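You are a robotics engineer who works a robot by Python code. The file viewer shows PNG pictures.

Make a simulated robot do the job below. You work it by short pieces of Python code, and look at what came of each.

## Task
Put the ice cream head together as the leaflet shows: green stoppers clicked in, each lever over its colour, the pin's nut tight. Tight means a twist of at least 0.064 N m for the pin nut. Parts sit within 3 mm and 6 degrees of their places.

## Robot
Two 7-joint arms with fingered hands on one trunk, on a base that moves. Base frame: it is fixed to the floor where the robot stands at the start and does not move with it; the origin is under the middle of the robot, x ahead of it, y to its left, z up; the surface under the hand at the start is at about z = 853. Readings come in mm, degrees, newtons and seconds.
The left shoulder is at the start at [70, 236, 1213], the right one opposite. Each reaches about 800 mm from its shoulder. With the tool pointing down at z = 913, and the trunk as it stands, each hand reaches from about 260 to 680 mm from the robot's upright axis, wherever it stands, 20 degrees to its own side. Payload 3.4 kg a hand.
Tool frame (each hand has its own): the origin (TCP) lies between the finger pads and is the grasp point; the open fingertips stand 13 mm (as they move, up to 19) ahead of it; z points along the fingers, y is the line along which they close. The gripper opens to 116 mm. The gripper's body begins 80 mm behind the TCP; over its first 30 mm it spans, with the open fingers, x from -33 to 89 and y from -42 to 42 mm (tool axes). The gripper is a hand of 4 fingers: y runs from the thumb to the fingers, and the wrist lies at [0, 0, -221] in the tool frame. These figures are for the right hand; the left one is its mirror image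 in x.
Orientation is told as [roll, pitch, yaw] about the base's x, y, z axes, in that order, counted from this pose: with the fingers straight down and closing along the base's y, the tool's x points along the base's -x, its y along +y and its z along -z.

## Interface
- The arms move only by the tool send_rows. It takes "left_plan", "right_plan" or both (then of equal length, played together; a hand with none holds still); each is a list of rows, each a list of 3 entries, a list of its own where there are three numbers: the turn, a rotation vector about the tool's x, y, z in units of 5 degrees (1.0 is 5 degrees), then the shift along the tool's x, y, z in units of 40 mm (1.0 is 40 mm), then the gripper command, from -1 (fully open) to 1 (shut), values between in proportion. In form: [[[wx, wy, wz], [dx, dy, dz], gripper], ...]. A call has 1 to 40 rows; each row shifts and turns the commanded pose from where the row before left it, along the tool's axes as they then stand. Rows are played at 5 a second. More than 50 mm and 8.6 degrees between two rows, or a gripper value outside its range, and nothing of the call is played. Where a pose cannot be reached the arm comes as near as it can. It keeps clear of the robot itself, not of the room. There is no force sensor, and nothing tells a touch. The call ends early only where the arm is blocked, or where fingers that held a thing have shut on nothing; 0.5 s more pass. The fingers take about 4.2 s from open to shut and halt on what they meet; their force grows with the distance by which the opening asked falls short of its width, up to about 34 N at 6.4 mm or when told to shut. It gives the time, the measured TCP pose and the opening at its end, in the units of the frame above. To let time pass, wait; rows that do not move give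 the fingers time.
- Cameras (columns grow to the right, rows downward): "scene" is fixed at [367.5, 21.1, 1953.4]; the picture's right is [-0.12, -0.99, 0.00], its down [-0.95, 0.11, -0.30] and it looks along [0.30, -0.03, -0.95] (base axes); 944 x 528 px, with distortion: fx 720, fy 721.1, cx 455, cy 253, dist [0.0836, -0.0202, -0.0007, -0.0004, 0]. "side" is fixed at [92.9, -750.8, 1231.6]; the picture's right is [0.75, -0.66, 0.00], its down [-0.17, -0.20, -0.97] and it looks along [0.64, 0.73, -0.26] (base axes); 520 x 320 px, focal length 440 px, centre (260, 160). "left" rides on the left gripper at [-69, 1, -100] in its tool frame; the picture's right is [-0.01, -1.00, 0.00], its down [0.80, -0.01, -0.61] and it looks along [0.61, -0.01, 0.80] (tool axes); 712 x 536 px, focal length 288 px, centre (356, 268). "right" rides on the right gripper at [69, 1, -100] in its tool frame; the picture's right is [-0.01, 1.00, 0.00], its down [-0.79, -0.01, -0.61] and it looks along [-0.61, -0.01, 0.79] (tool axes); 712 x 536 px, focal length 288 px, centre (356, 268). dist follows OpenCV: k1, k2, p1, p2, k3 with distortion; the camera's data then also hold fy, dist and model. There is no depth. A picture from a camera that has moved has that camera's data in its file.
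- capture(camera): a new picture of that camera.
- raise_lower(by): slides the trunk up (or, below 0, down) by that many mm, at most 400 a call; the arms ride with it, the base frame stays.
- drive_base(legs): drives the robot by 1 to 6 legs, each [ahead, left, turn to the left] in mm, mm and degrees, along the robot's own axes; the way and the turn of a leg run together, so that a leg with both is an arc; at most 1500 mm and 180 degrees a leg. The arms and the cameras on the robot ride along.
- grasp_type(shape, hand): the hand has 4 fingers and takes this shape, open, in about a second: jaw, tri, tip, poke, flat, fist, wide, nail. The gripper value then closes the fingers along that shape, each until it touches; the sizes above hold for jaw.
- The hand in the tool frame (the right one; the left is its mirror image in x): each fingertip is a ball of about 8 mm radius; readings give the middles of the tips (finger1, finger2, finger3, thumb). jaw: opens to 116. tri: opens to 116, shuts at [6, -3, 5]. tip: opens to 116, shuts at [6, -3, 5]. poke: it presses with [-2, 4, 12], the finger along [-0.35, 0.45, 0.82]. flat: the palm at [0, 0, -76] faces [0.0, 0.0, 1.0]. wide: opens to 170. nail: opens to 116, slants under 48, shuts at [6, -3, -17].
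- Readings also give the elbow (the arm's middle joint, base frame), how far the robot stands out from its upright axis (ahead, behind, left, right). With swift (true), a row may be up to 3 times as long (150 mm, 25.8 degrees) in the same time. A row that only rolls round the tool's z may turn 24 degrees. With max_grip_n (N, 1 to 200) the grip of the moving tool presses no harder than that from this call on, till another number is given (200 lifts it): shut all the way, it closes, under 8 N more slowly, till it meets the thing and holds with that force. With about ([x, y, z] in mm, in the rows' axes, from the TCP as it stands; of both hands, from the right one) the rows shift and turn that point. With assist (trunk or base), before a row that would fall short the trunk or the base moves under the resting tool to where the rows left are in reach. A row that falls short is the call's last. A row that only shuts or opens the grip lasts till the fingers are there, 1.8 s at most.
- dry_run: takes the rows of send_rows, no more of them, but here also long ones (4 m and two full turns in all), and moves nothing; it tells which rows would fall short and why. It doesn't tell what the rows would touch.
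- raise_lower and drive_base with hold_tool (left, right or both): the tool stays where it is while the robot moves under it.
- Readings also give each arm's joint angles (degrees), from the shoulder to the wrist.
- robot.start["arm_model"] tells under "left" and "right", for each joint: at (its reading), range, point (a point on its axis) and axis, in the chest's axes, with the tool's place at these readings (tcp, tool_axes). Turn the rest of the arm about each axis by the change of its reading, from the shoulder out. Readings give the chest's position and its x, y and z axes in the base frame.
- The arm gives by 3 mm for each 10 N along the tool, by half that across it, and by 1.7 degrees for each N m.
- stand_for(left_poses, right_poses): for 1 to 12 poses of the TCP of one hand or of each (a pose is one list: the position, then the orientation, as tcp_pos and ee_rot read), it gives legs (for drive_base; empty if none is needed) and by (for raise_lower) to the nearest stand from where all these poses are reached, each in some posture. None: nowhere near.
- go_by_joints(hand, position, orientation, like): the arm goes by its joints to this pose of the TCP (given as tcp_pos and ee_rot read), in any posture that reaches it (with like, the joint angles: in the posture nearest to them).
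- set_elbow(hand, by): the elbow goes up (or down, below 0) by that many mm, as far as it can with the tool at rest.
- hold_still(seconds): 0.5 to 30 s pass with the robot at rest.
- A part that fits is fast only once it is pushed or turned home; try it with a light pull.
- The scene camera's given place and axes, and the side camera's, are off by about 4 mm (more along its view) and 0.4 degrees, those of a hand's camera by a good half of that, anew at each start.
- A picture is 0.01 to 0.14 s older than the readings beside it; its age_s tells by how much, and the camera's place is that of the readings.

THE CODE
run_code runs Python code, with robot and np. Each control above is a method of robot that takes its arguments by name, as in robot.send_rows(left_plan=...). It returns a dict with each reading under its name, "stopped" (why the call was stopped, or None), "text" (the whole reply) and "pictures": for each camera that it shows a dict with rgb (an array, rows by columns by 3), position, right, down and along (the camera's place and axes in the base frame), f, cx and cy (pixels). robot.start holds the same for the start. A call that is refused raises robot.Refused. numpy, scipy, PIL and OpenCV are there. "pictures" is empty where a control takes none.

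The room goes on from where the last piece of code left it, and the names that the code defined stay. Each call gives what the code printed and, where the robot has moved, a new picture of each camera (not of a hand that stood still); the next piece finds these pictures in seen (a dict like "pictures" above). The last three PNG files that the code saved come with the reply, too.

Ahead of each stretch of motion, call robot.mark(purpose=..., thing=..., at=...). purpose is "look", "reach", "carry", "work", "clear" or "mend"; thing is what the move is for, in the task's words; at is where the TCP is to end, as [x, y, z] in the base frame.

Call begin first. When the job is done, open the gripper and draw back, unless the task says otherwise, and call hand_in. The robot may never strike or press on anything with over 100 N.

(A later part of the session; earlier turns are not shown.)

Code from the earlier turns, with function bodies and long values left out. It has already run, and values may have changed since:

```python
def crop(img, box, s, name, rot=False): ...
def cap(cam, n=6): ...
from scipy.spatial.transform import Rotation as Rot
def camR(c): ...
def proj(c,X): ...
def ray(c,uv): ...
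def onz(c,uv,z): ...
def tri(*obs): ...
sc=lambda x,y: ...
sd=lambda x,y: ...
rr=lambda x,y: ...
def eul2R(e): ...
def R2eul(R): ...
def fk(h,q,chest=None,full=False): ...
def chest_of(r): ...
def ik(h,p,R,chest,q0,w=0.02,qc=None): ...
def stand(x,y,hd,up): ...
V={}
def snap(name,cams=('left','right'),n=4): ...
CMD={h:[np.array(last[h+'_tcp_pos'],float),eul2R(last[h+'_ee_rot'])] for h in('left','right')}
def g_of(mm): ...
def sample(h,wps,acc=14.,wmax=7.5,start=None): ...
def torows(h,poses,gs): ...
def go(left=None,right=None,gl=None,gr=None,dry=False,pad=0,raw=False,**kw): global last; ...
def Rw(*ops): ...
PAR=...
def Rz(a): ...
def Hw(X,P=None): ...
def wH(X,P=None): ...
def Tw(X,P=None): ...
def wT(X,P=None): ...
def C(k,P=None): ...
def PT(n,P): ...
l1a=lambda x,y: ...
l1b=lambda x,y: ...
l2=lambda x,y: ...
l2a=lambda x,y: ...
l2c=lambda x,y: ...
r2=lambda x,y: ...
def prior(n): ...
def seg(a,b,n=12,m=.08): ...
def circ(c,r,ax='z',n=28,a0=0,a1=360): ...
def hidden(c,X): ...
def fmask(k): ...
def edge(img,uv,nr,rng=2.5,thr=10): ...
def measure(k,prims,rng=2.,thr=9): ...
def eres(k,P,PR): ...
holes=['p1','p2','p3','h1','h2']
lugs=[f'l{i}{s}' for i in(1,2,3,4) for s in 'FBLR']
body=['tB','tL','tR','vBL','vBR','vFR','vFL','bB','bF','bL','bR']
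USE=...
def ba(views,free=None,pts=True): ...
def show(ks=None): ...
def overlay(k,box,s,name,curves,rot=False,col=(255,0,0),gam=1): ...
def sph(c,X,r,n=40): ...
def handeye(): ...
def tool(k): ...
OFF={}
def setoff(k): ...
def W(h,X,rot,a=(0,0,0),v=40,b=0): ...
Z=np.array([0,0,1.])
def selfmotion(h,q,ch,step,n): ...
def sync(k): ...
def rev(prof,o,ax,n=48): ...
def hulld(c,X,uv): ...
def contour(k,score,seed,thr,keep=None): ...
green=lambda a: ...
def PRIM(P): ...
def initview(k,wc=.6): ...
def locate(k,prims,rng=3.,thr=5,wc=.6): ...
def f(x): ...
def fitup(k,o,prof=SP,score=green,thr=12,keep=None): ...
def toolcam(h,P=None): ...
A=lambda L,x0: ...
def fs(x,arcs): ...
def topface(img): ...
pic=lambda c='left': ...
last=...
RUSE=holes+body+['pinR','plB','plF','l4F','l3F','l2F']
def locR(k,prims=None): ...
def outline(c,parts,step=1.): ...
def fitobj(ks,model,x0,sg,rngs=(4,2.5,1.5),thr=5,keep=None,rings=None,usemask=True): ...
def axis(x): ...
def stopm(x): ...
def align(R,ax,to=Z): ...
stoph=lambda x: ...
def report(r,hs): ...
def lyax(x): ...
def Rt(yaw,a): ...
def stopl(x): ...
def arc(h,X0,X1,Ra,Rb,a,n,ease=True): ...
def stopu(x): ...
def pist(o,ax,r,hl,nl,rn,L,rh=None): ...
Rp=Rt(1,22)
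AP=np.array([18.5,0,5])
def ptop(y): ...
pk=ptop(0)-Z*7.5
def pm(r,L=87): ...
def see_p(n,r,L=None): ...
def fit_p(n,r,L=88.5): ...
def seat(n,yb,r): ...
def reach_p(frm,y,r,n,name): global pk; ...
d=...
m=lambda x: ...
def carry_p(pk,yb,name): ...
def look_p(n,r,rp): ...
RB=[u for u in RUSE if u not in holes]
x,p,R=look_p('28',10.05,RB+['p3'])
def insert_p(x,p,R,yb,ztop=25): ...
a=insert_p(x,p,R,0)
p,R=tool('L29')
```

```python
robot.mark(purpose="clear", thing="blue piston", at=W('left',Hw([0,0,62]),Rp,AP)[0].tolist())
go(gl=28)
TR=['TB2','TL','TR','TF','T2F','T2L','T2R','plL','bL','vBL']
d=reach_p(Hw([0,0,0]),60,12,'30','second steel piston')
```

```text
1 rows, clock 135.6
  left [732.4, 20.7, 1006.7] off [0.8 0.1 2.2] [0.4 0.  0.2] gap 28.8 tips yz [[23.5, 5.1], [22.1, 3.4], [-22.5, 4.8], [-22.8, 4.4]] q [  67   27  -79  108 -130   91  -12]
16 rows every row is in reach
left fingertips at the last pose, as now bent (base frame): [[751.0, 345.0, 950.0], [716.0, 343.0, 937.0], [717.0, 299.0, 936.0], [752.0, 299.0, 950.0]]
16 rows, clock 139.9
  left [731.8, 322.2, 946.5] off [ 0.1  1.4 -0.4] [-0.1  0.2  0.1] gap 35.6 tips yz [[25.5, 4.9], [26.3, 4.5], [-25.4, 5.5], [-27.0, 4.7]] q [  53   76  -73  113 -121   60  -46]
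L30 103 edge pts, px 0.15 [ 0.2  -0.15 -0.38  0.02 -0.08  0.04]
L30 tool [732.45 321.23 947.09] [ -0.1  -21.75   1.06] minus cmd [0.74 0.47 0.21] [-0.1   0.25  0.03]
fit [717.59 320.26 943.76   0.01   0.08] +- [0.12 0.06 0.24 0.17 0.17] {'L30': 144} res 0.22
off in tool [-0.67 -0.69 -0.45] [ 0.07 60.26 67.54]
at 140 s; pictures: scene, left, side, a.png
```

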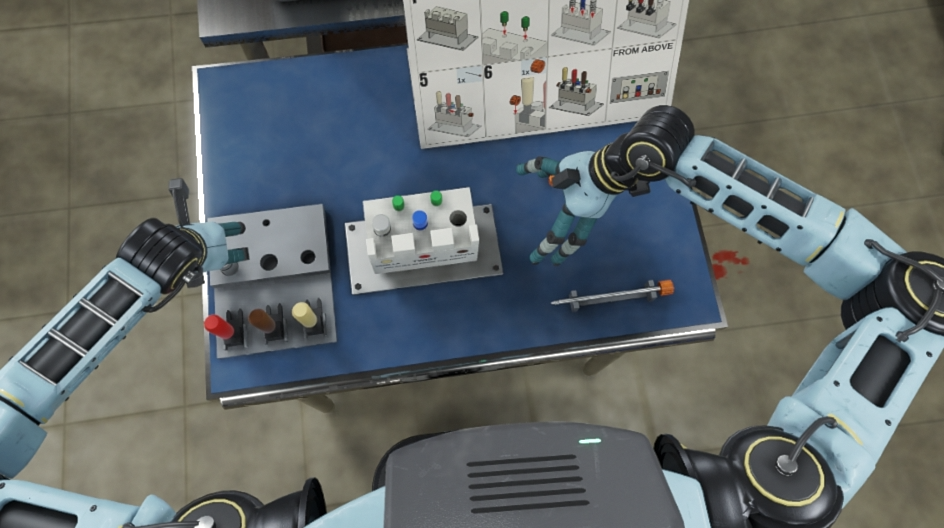

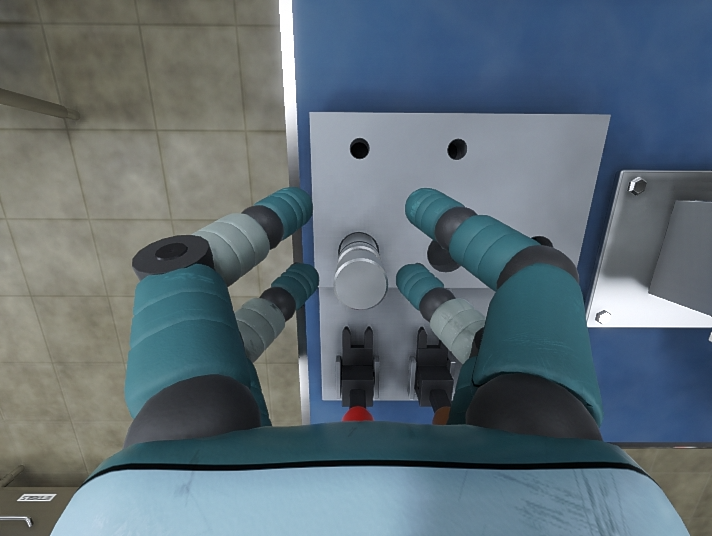

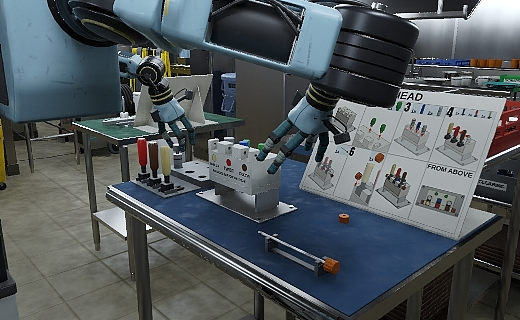

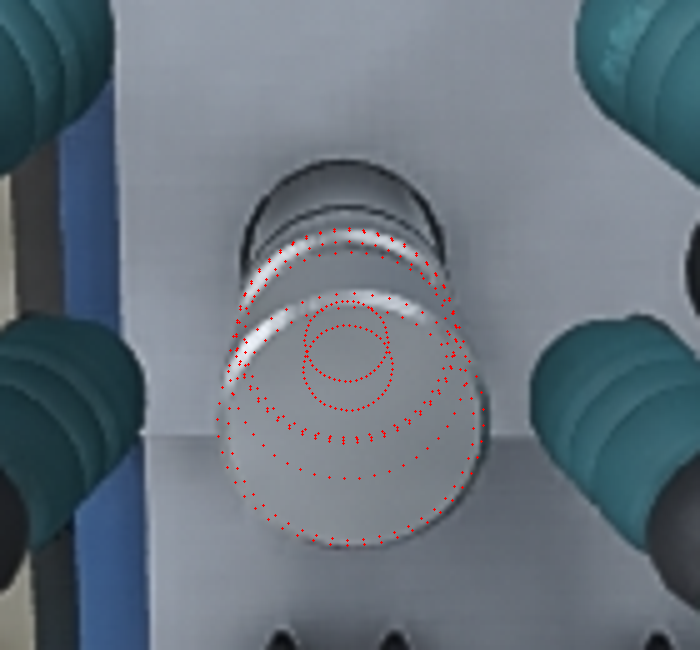

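```python
go(left=[(CMD['left'][0]+[0,-1,0],None,5)],gl=0,max_grip_n=6,pad=6)
carry_p(pk,-55,'second steel piston'); x,p,R=look_p('31',12.05,RB)
```

```text
7 rows, clock 143.5
  left [732.9, 319.5, 947.5] off [ 1.2 -0.3  0.6] [-0.1  0.2  0.1] gap 5.9 tips yz [[8.4, 4.0], [19.9, 5.2], [-17.1, 5.0], [-5.0, 4.0]] q [  53   76  -73  113 -121   60  -46]
22 rows every row is in reach
left fingertips at the last pose, as now bent (base frame): [[754.0, -25.0, 1080.0], [718.0, -14.0, 1065.0], [719.0, -51.0, 1065.0], [754.0, -38.0, 1080.0]]
22 rows, clock 149.1
  left [734.4, -33.0, 1077.7] off [0.7 1.3 0.7] [0.2 0.2 0.1] gap 6.3 tips yz [[8.4, 4.0], [19.9, 5.2], [-17.1, 5.0], [-5.0, 4.0]] q [  78   15  -78  100 -122   98   -9]
L31 126 edge pts, px 0.18 [0.29 0.49 0.55 0.03 0.02 0.04]
L31 tool [ 734.3   -34.43 1077.64] [  0.05 -21.81   1.07] minus cmd [ 0.59 -0.17  0.68] [0.04 0.19 0.09]
R31 104 edge pts, px 0.17 [-0.58  0.98  0.43 -0.    0.07  0.05]
fit [ 718.18  -32.85 1074.65   -0.16    1.53] +- [0.06 0.08 0.08 0.09 0.15] {'L31': 105, 'R31': 245, 'S31': 45, 'D31': 72} res 0.29
top [ -0.52 -52.81  96.75] bottom [ -0.31 -55.14   9.75]
at 150 s; pictures: scene, left, side, a.png, b.png
```

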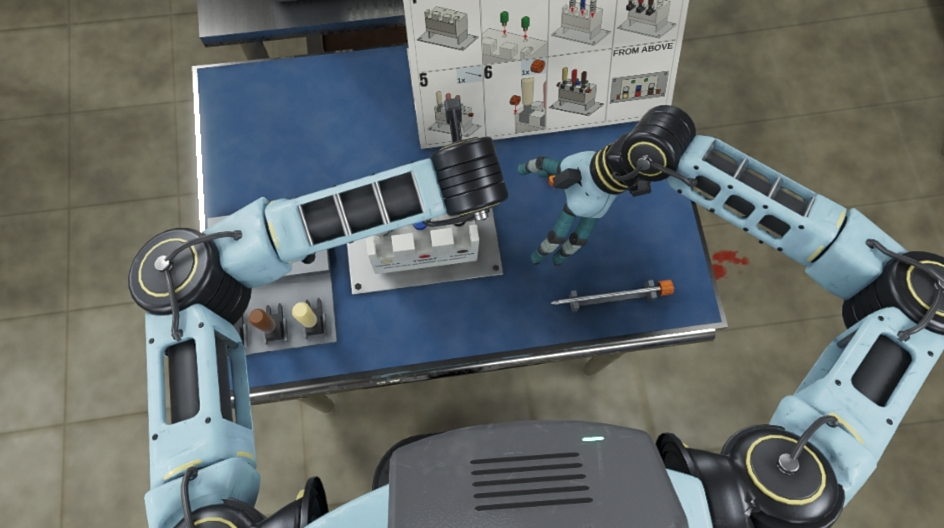

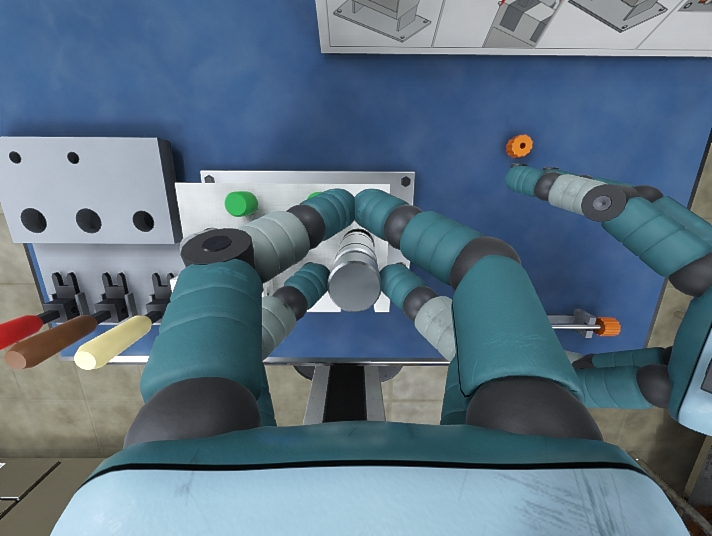

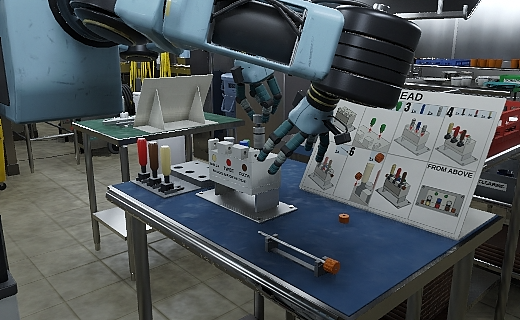

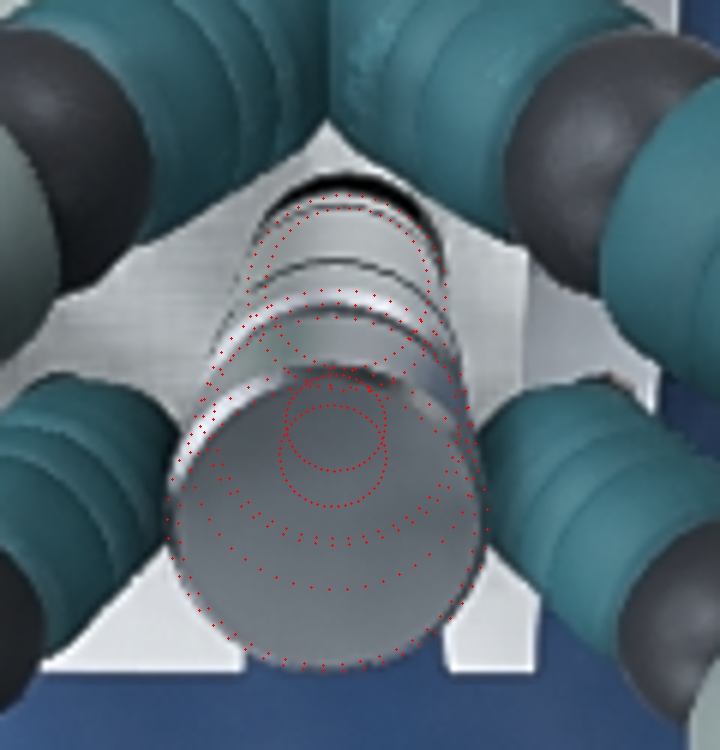

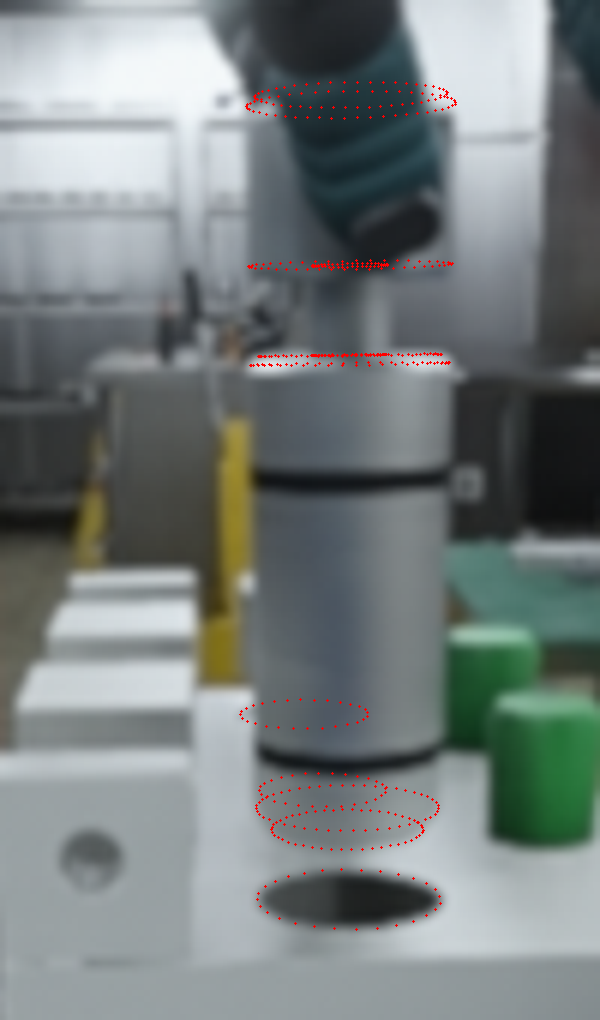

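```python
a=insert_p(x,p,R,-55,24.8)
snap('32',('left','right'),3); locate('L32',body+lugs+['plB','plL','plR'],wc=.3); setoff('L32'); locR('R32',RB); p,R=tool('L32'); print('top if no slip',wH(p+R@a))
overlay('R32',(290,265,400,365),7,'b.png',sum(pist(Hw([0,-55,26.3]),Z,12,18,10,4.5,29)[:1],[]),True)
overlay('L27',(250,315,390,425),10,'a.png',[],gam=.6); overlay('L29',(0,280,170,445),8,'c.png',[],gam=.6)
```

```text
14 rows, clock 155.0
  left [734.8, -35.5, 1006.2] off [1.1 1.  1.3] [0.  0.1 0.1] gap 6.1 tips yz [[8.4, 4.0], [19.9, 5.2], [-17.5, 3.7], [-5.0, 4.0]] q [  72   14  -84   97 -129   92   -8]
L32 103 edge pts, px 0.29 [ 0.77  0.58  0.21 -0.01 -0.09 -0.05]
L32 tool [ 734.9   -36.54 1006.26] [  1.54 -21.87   0.49] minus cmd [ 1.22 -0.02  1.33] [-0.11 -0.01  0.06]
R32 111 edge pts, px 0.27 [-0.73  0.95  0.57  0.01  0.06  0.05]
top if no slip [  0.05 -54.85  25.4 ]
at 155 s; pictures: scene, left, side, b.png, a.png, c.png
```

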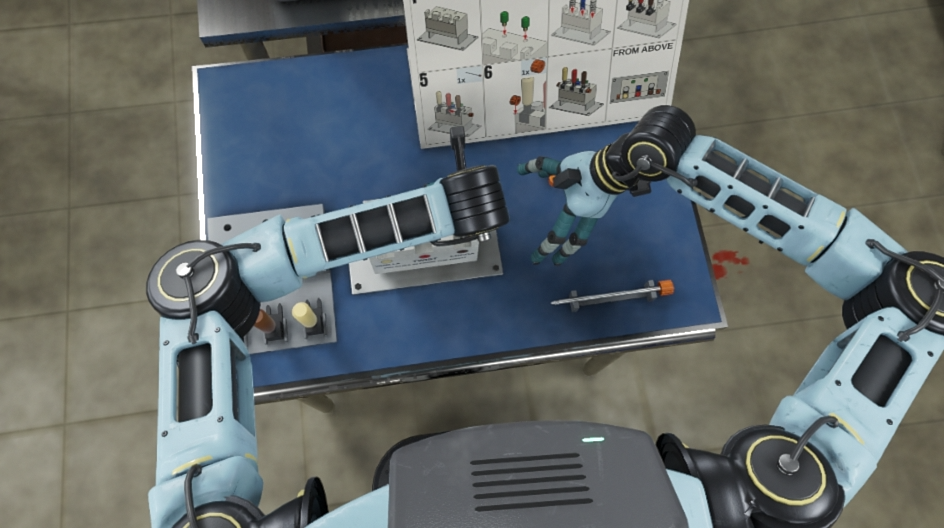

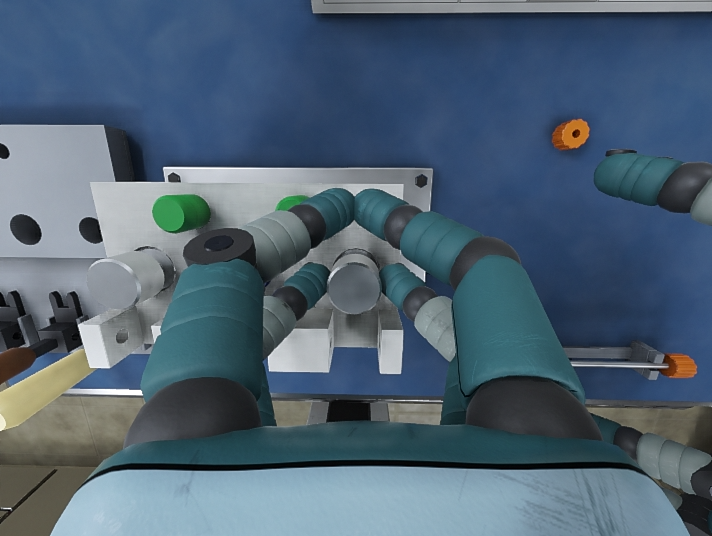

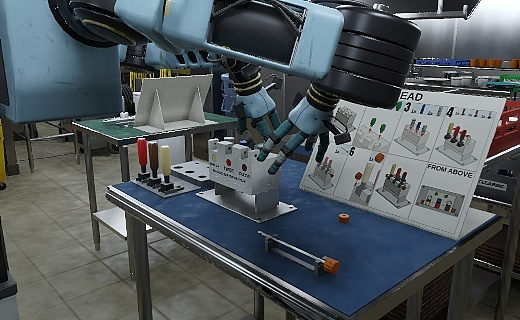

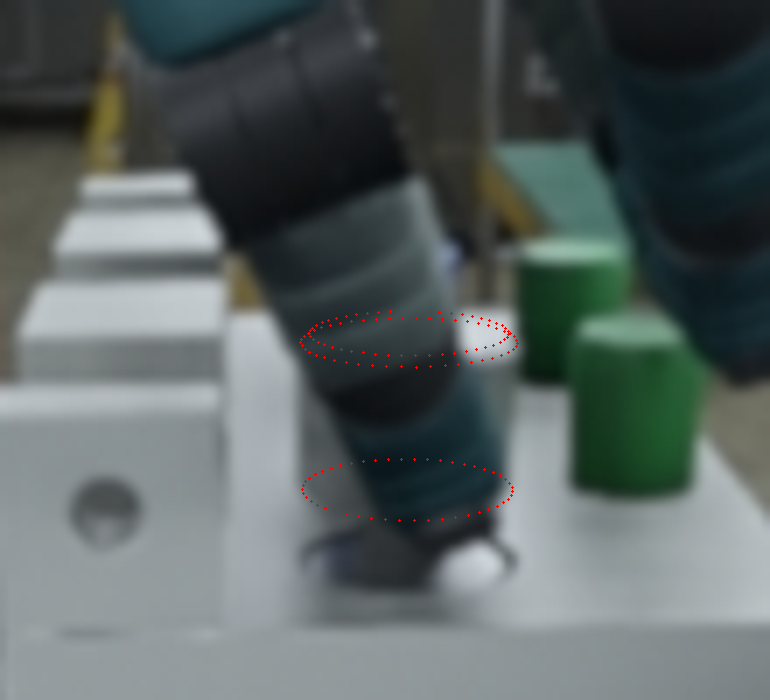

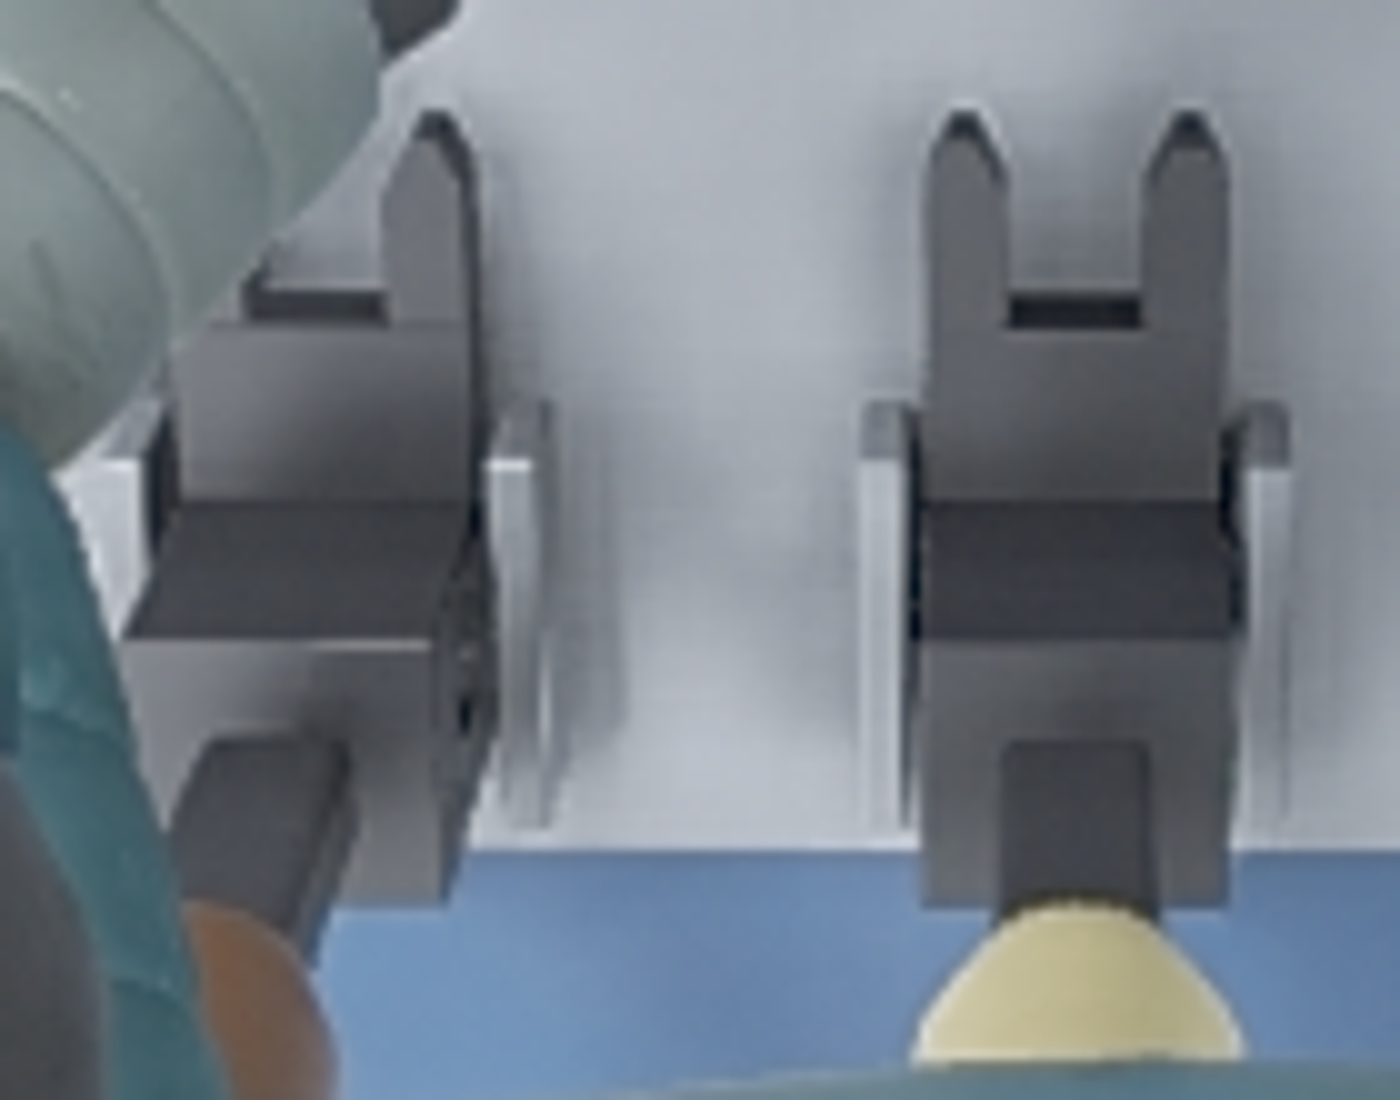

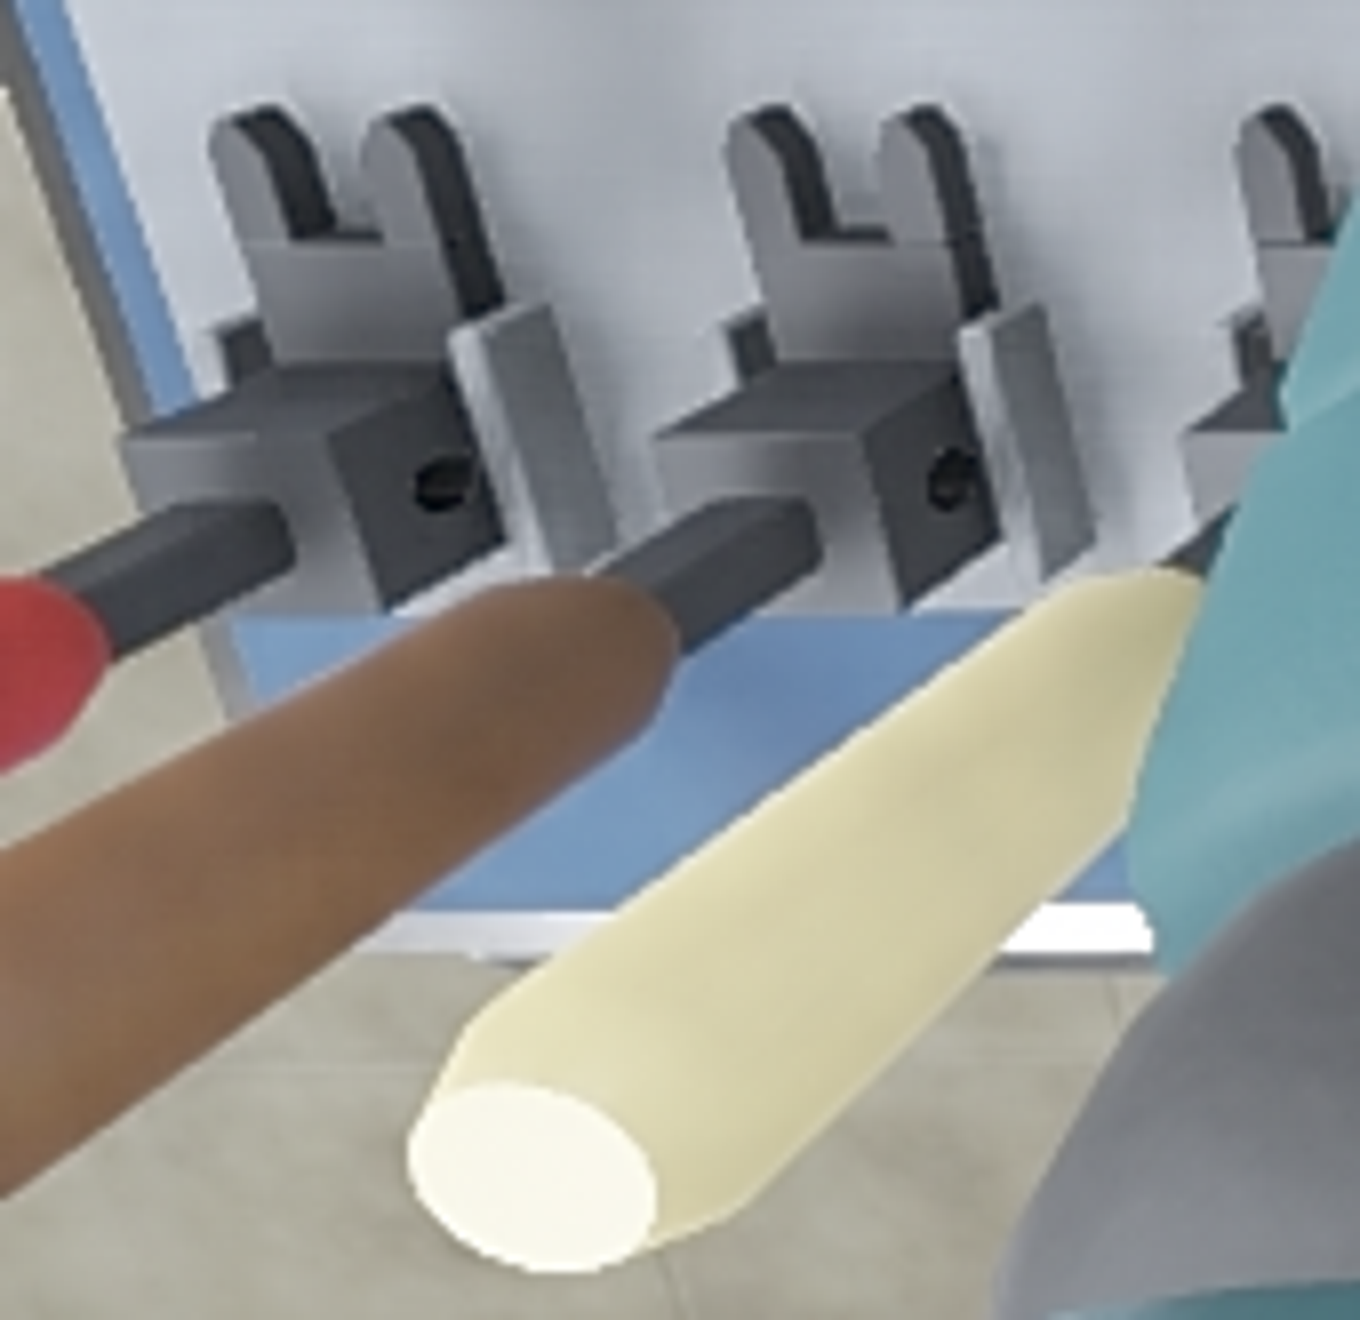

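```python
u27=lambda x,y:(C('L27'),(250+x/10,315+y/10)); u29=lambda x,y:(C('L29'),(x/8,280+y/8))
for n,a_,b_ in [('top back L',(122,640),(652,437)),('top back R',(430,640),(862,429)),('top front R',(445,903),(902,610)),('crotch top R',(386,322),(895,243)),('crotch top L',(243,322),(802,243)),('plate/block L',(178,500),(777,363)),('hole',(467,712),(950,480)),('tip R top',(432,138),(908,118)),('tip R bottom',(438,110),(930,105)),('rail top',(508,460),(972,331))]:
    X,e=tri(u27(*a_),u29(*b_)); print(n,wT(X)-[0,0,PAR['tz2']],e.round(2))
zb=PAR['tz']+PAR['tz2']
for n,uv,z in [('Y top back L',(920,640),24),('Y top back R',(1228,640),24),('Y top front L',(921,908),24),('Y top front R',(1230,908),24),('crotch L',(1008,328),6),('crotch R',(1142,328),6),('crotch bottom',(1075,294),0),('tipL',(963,110),0),('tipR',(1190,110),0),('edge L',(926,250),6),('edge R',(1226,250),6)]:
    print(n,wT(onz(*u27(*uv),zb+z))-[0,0,PAR['tz2']])
HX={}
for n,y,ks in(('yel',-60,['L9','L10','L16','L29','S0','D0','L1','R2','L31']),('brown',0,['L9','L10','L18','L19','L25','S0','D0','L1','L2','L4']),('red',60,['L18','L19','L24','L28','S0','D0','L1','L22'])):
    m=lambda x:[rev([(x[3],0),(x[4],-x[5]),(x[6],-x[7]),(x[8],-x[9])],x[:3],Z)]
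    x=fitobj(ks,m,np.r_[Tw([-108.3,y,100]),8,11.3,8,10.3,68,7,78],[1,1,1,1,1,3,1,5,1,5],rngs=(3,2,1.5)); HX[n]=x; print(n,wT(x[:3])-[0,0,PAR['tz2']])
```

```text
top back L [-95.29  10.96  25.05] [0.04 0.04]
top back R [-95.29 -11.86  24.25] [0.46 0.46]
top front R [-118.47  -11.88   24.87] [0.28 0.28]
crotch top R [-79.6   -5.46   6.56] [0.17 0.17]
crotch top L [-79.76   5.9    6.24] [0.23 0.23]
plate/block L [-95.41  12.     6.92] [0.27 0.27]
hole [-107.32  -12.62   15.92] [1.07 1.07]
tip R top [-63.89  -9.74   5.69] [0.25 0.25]
tip R bottom [-63.63  -9.38   1.72] [0.15 0.15]
rail top [-89.47 -15.34  10.35] [0.19 0.19]
Y top back L [-95.91 -48.25  24.  ]
Y top back R [-95.82 -71.3   24.  ]
Y top front L [-119.93  -48.17   24.  ]
Y top front R [-119.86  -72.     24.  ]
crotch L [-80.45 -54.57   6.  ]
crotch R [-80.41 -65.21   6.  ]
crotch bottom [-80.93 -59.95  -0.  ]
tipL [-64.48 -50.87  -0.  ]
tipR [-64.4  -69.01  -0.  ]
edge L [-73.57 -48.1    6.  ]
edge R [-73.47 -71.73   6.  ]
fit [611.74 198.38 976.77   9.16  12.66   7.15  11.29  67.08   7.74  73.68] +- [0.06 0.07 0.12 0.13 0.04 0.22 0.07 0.38 0.33 0.35] {'L9': 216, 'L10': 200, 'L16': 163, 'L29': 231, 'S0': 77, 'D0': 60, 'L1': 73, 'R2': 111, 'L31': 182} res 0.18
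yel [-107.92  -59.73  119.48]
fit [610.91 258.2  976.91   8.99  12.25   7.3   10.42  67.67   6.82  75.2 ] +- [0.05 0.05 0.1  0.12 0.04 0.24 0.06 0.36 0.48 0.8 ] {'L9': 219, 'L10': 232, 'L18': 188, 'L19': 165, 'L25': 234, 'S0': 70, 'D0': 65, 'L1': 65, 'L2': 130, 'L4': 136} res 0.21
brown [-107.69    0.1   119.62]
fit [609.53 318.74 977.18   8.81  12.36   8.9   10.61  65.94   5.82  82.6 ] +- [0.07 0.09 0.12 0.14 0.05 0.32 0.08 0.57 0.56 1.87] {'L18': 208, 'L19': 219, 'L24': 200, 'L28': 206, 'S0': 82, 'D0': 60, 'L1': 67, 'L22': 232} res 0.31
red [-108.     60.65  119.89]
at 155 s; pictures: none, as the robot has not moved
```

```python
Rv=Rt(-89,18); GH=105.
def lev0(y): return Tw([-107.9,y,PAR['tz2']])
for y,yb in((-60,55),(60,0),(0,-55)):
    g=lev0(y)+Z*GH
    go(left=[W('left',Hw([0,-55,62]),Rp,AP),W('left',g+Z*60,Rv,AP,48),W('left',g,Rv,AP,48),W('left',g+Z*130,Rv,AP,48),W('left',Hw([-95,yb,GH]),Rv,AP,48),W('left',Hw([-33,yb,GH]),Rv,AP,48),W('left',Hw([-33,yb,GH+40]),Rv,AP,48)],dry=True)
    print(ik('left',g-Rv@AP,Rv,chest_of(last),np.array([60,70,-80,110,-100,70,-120.])))
```

```text
26 rows every row is in reach
left fingertips at the last pose, as now bent (base frame): [[692.0, 40.0, 1134.0], [704.0, 76.0, 1122.0], [667.0, 76.0, 1123.0], [679.0, 40.0, 1134.0]]
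(array([  56.8 ,   74.64,  -74.71,  127.22,  -95.55,   67.5 , -129.44]), np.float64(0.00013489200622065602), np.float64(16.77769615792117))
29 rows every row is in reach
left fingertips at the last pose, as now bent (base frame): [[693.0, -15.0, 1135.0], [705.0, 21.0, 1122.0], [668.0, 21.0, 1123.0], [680.0, -15.0, 1135.0]]
(array([  25.55,   91.29,  -45.05,  119.23,  -81.5 ,   64.02, -155.63]), np.float64(0.0008374748906451363), np.float64(16.370325964771666))
29 rows every row is in reach
left fingertips at the last pose, as now bent (base frame): [[694.0, -70.0, 1134.0], [706.0, -34.0, 1121.0], [669.0, -34.0, 1122.0], [681.0, -70.0, 1134.0]]
(array([  43.1 ,   83.5 ,  -60.93,  124.5 ,  -89.62,   66.66, -142.27]), np.float64(0.0001201932139430503), np.float64(19.497371537309093))
at 157 s; pictures: scene, side
```

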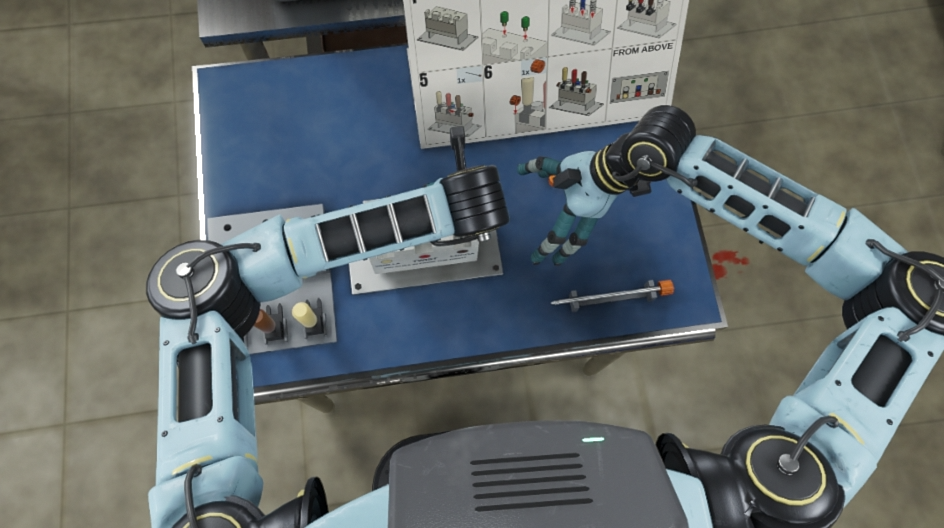

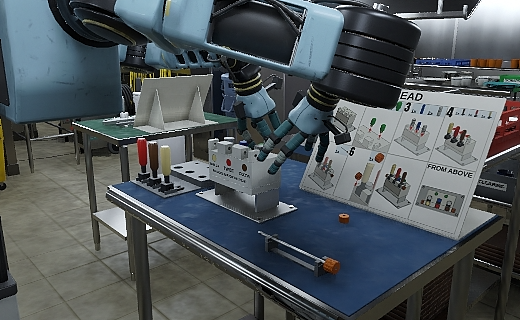

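```python
robot.mark(purpose="clear", thing="second steel piston", at=W('left',Hw([0,-55,62]),Rp,AP)[0].tolist())
go(gl=32)
HP=[(9.,119.7),(12.4,112.3),(10.7,52.5),(7.2,45)]
def box(x0,x1,y0,y1,z0,z1): return np.array([[a,b,c] for a in(x0,x1) for b in(y0,y1) for c in(z0,z1)],float)
def prong(s): return np.array([[a,s*b,c] for a,b,cs in[(28,5.5,(0,6.2)),(28,11.9,(0,6.2)),(39,5.5,(0,6.2)),(40.5,11.9,(0,6.2)),(44,8.3,(1,5)),(44,10.2,(1,5))] for c in cs],float)
def levT(x): return Rot.from_euler('xyz',x[3:6],degrees=True).as_matrix()
def levm(x):
    T=levT(x); o=x[:3]
    return [rev(HP,o,T[:,2])]+[[X@T.T+o] for X in(box(-12,12,-11.9,11.9,0,24.5),box(12,28,-11.9,11.9,0,6.2),prong(1),prong(-1),box(-5,5,-5.5,5.5,24.5,46))]
def wire(parts):
    out=[]
    for P in parts:
        if len(P)>1: out+=P; continue
        X=P[0]; out+=[seg(X[i],X[j],6,0) for i in range(8) for j in range(i) if bin(i^j).count('1')==1] if len(X)==8 else [X]
    return out
TL_=['TF','TL','TR','T2F','T2L','T2R','plL','plF']
def reach_l(wp0,y,n,name):
    g=lev0(y)+Z*GH; OFF['left']=(np.array([.9,0,.6]),np.eye(3))
    robot.mark(purpose="reach", thing=name, at=W('left',g,Rv,AP)[0].tolist())
    wp=wp0()+[W('left',g+Z*80,Rv,AP,40,40),W('left',g+Z*28,Rv,AP,36,8),W('left',g,Rv,AP,9)]
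    go(left=wp,dry=True); go(left=wp,gl=37)
    snap(n,('left','right','side'),3); locate('L'+n,TL_,wc=.5); setoff('L'+n); p,R=tool('L'+n)
    x=fitobj(['L'+n],levm,np.r_[lev0(y),0,0,1],[2,2,.3,.1,.1,2]); d=R.T@(x[:3]+Z*GH-p)-AP; print('off in tool',d,wT(x[:3]))
    overlay('L'+n,(280,190,420,330),6,'a.png',wire(levm(x)),gam=.7); return R@d
d=reach_l(lambda:[W('left',Hw([0,-55,66]),Rp,AP,25,18)],-60,'33','yellow lever')
locR('R33',RB); overlay('R33',(290,265,400,365),8,'b.png',sum([pist(Hw([0,y,26.3]),Z,r,18,10,4.5,29)[0][:2] for y,r in((-55,12),(0,10),(55,12))],[]),True)
```

```text
1 rows, clock 158.4
  left [734.7, -35.4, 1005.9] off [1.  1.1 1. ] [0.  0.1 0.1] gap 32.2 tips yz [[23.9, 4.6], [25.0, 4.9], [-23.7, 4.4], [-24.6, 4.2]] q [  72   14  -84   97 -129   92   -8]
21 rows every row is in reach
left fingertips at the last pose, as now bent (base frame): [[636.0, 164.0, 974.0], [636.0, 200.0, 962.0], [588.0, 199.0, 962.0], [588.0, 163.0, 974.0]]
21 rows, clock 163.7
  left [610.7, 182.9, 972.9] off [-0.4  0.8  0.7] [0.3 0.2 0.1] gap 36.2 tips yz [[26.6, 5.4], [25.9, 5.5], [-25.8, 4.3], [-25.8, 4.7]] q [  59   75  -77  127  -96   67 -129]
L33 77 edge pts, px 0.3 [ 0.51  0.11  0.13  0.05 -0.   -0.06]
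L33 tool [612.67 183.61 972.34] [ -0.28 -17.79 -88.83] minus cmd [1.53 1.55 0.18] [0.2  0.27 0.08]
fit [611.69 197.7  857.78  -0.1    0.04   1.41] +- [0.1  0.11 0.21 0.06 0.06 0.21] {'L33': 317} res 0.28
off in tool [-2.15 -0.66 -0.21] [-107.98  -60.41  -18.44]
R33 112 edge pts, px 0.25 [-0.24  1.11  0.94 -0.01  0.11  0.04]
at 164 s; pictures: scene, left, side, a.png, b.png
```

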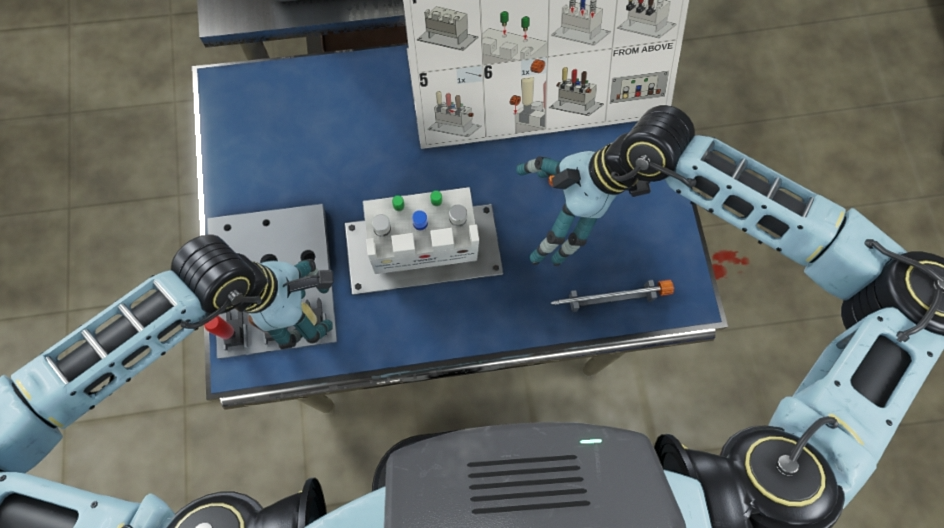

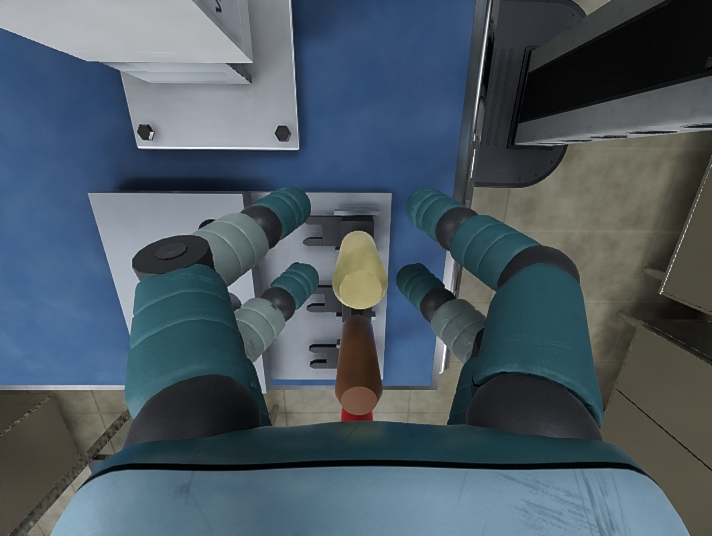

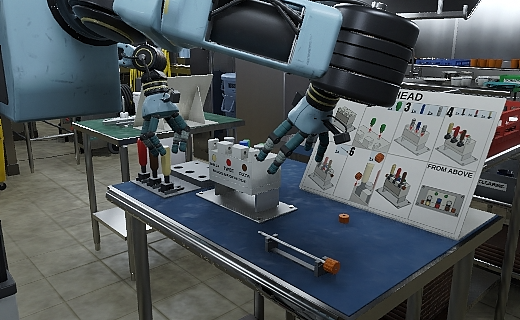

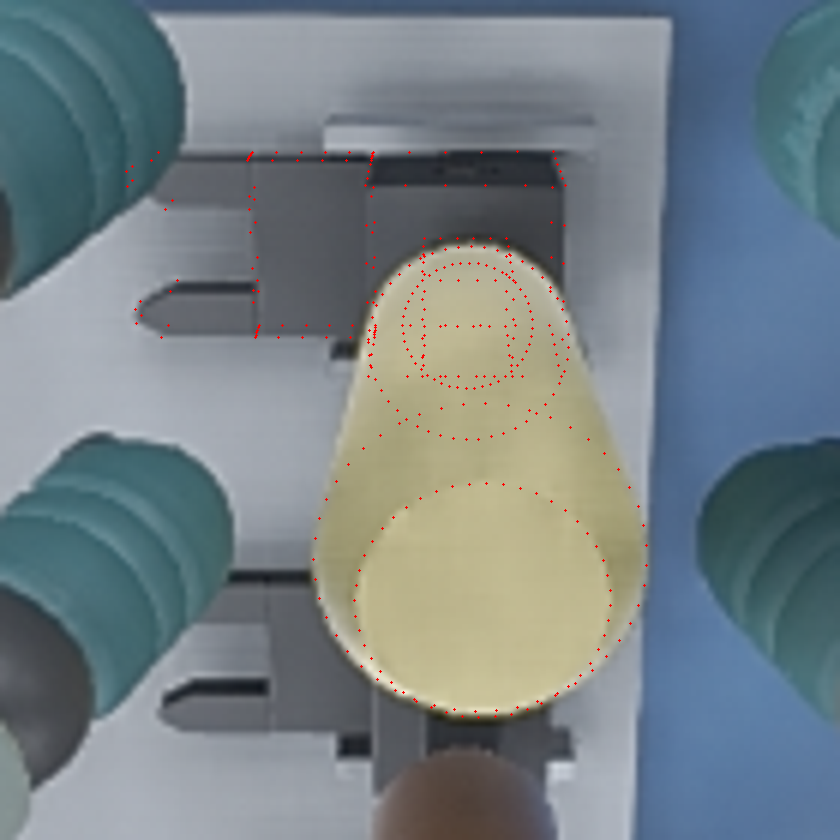

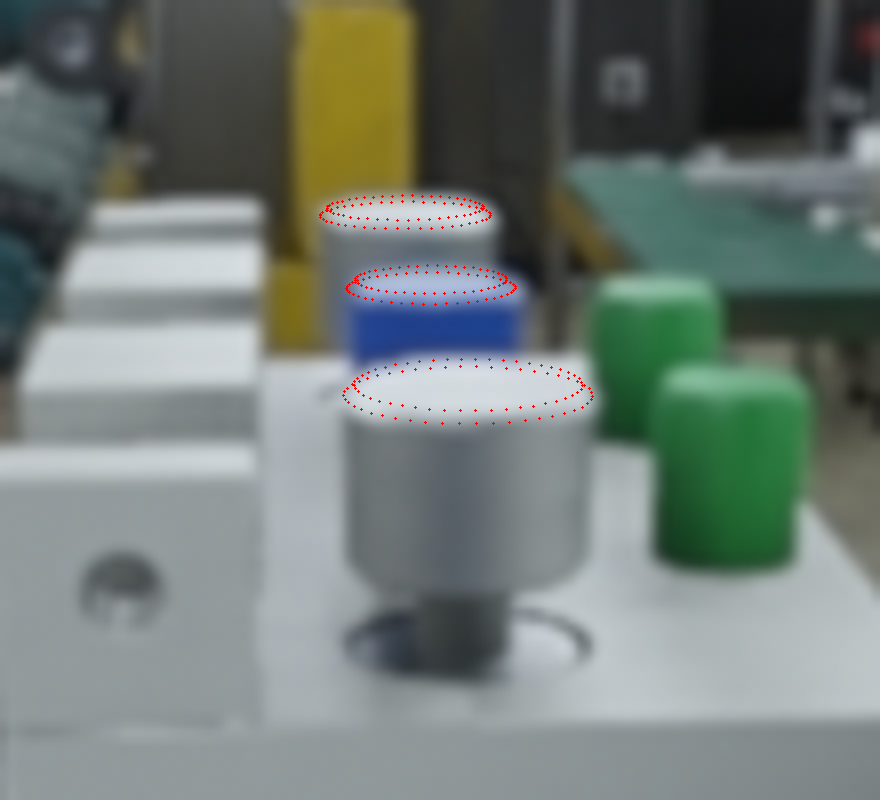

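```python
def grip_l(d,N=6):
    go(left=[(CMD['left'][0]+d*[1,1,0],None,5)],gl=0,max_grip_n=N,pad=7)
def carry_l(y,yb,name,over=False):
    g=lev0(y)+Z*GH; p0=CMD['left'][0]; OFF['left']=(np.array([.9,.5,.5]),OFF['left'][1])
    robot.mark(purpose="carry", thing=name, at=W('left',Hw([-33,yb,GH]),Rv,AP)[0].tolist())
    wp=[(p0+Z*16,None,8,3),W('left',g+Z*(145 if over else 128),Rv,AP,32,22 if over else 55),W('left',Hw([-108,yb,GH+(14 if over else 3)]),Rv,AP,32,8),W('left',Hw([-94,yb,GH+1.2]),Rv,AP,8)]
    go(left=wp,dry=True); go(left=wp)
LH=body+lugs+['plL','plR','plF','pinR','T2R','T2F']
def look_l(n,x0=None,cams='LRS'):
    snap(n,('left','right','scene','side'),3); locate('L'+n,LH,wc=.3); setoff('L'+n); locR('R'+n,RB); p,R=tool('L'+n)
    x0=np.r_[p+R@AP-Z*GH,0,0,1] if x0 is None else np.r_[p+R@x0[0],Rot.from_matrix(R@x0[1]).as_euler('xyz',degrees=True)]
    x=fitobj([c+n for c in cams],levm,x0,[3,3,2,2,2,3],rngs=(4,3,2,1.5)); print('lever in head',wH(x[:3]),'angles',x[3:]-[0,0,PAR['psi']])
    overlay('L'+n,(250,170,420,330),6,'a.png',wire(levm(x)),gam=.7); u=proj(C('R'+n),x[:3]).astype(int); overlay('R'+n,(u[0]-80,u[1]-25,u[0]+40,u[1]+145),6,'b.png',wire(levm(x)),True,gam=.7)
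    return x,p,R
grip_l(d); carry_l(-60,55,'yellow lever'); x,p,R=look_l('34')
```

```text
8 rows, clock 165.8
  left [611.5, 180.6, 972.9] off [1.  0.5 0.7] [0.2 0.2 0.1] gap 6.5 tips yz [[5.2, 3.9], [19.7, 4.7], [-18.0, 4.9], [-6.4, 4.2]] q [  59   74  -77  128  -96   67 -128]
14 rows every row is in reach
left fingertips at the last pose, as now bent (base frame): [[630.0, 38.0, 1096.0], [642.0, 74.0, 1084.0], [605.0, 74.0, 1084.0], [617.0, 38.0, 1096.0]]
14 rows, clock 169.2
  left [624.7, 56.1, 1093.6] off [ 2.5 -0.7 -0.5] [ 0.   0.3 -0.2] gap 6.7 tips yz [[5.2, 3.9], [19.7, 4.7], [-18.0, 4.9], [-6.4, 4.2]] q [  78   50  -72  126  -87   83 -104]
L34 149 edge pts, px 0.17 [ 0.53  1.12  0.51  0.02 -0.06 -0.08]
L34 tool [ 623.65   57.3  1093.97] [ -0.16 -18.19 -89.32] minus cmd [ 1.41  0.51 -0.1 ] [ 0.01  0.42 -0.29]
R34 112 edge pts, px 0.28 [-0.28  0.96  0.65  0.02  0.07  0.08]
fit [624.29  73.22 978.87  -0.58  -0.05   1.76] +- [0.13 0.28 0.11 0.14 0.08 0.59] {'L34': 157, 'R34': 236, 'S34': 40} res 0.34
lever in head [-92.56  54.86   0.97] angles [-0.58 -0.05  0.78]
at 170 s; pictures: scene, left, side, a.png, b.png
```

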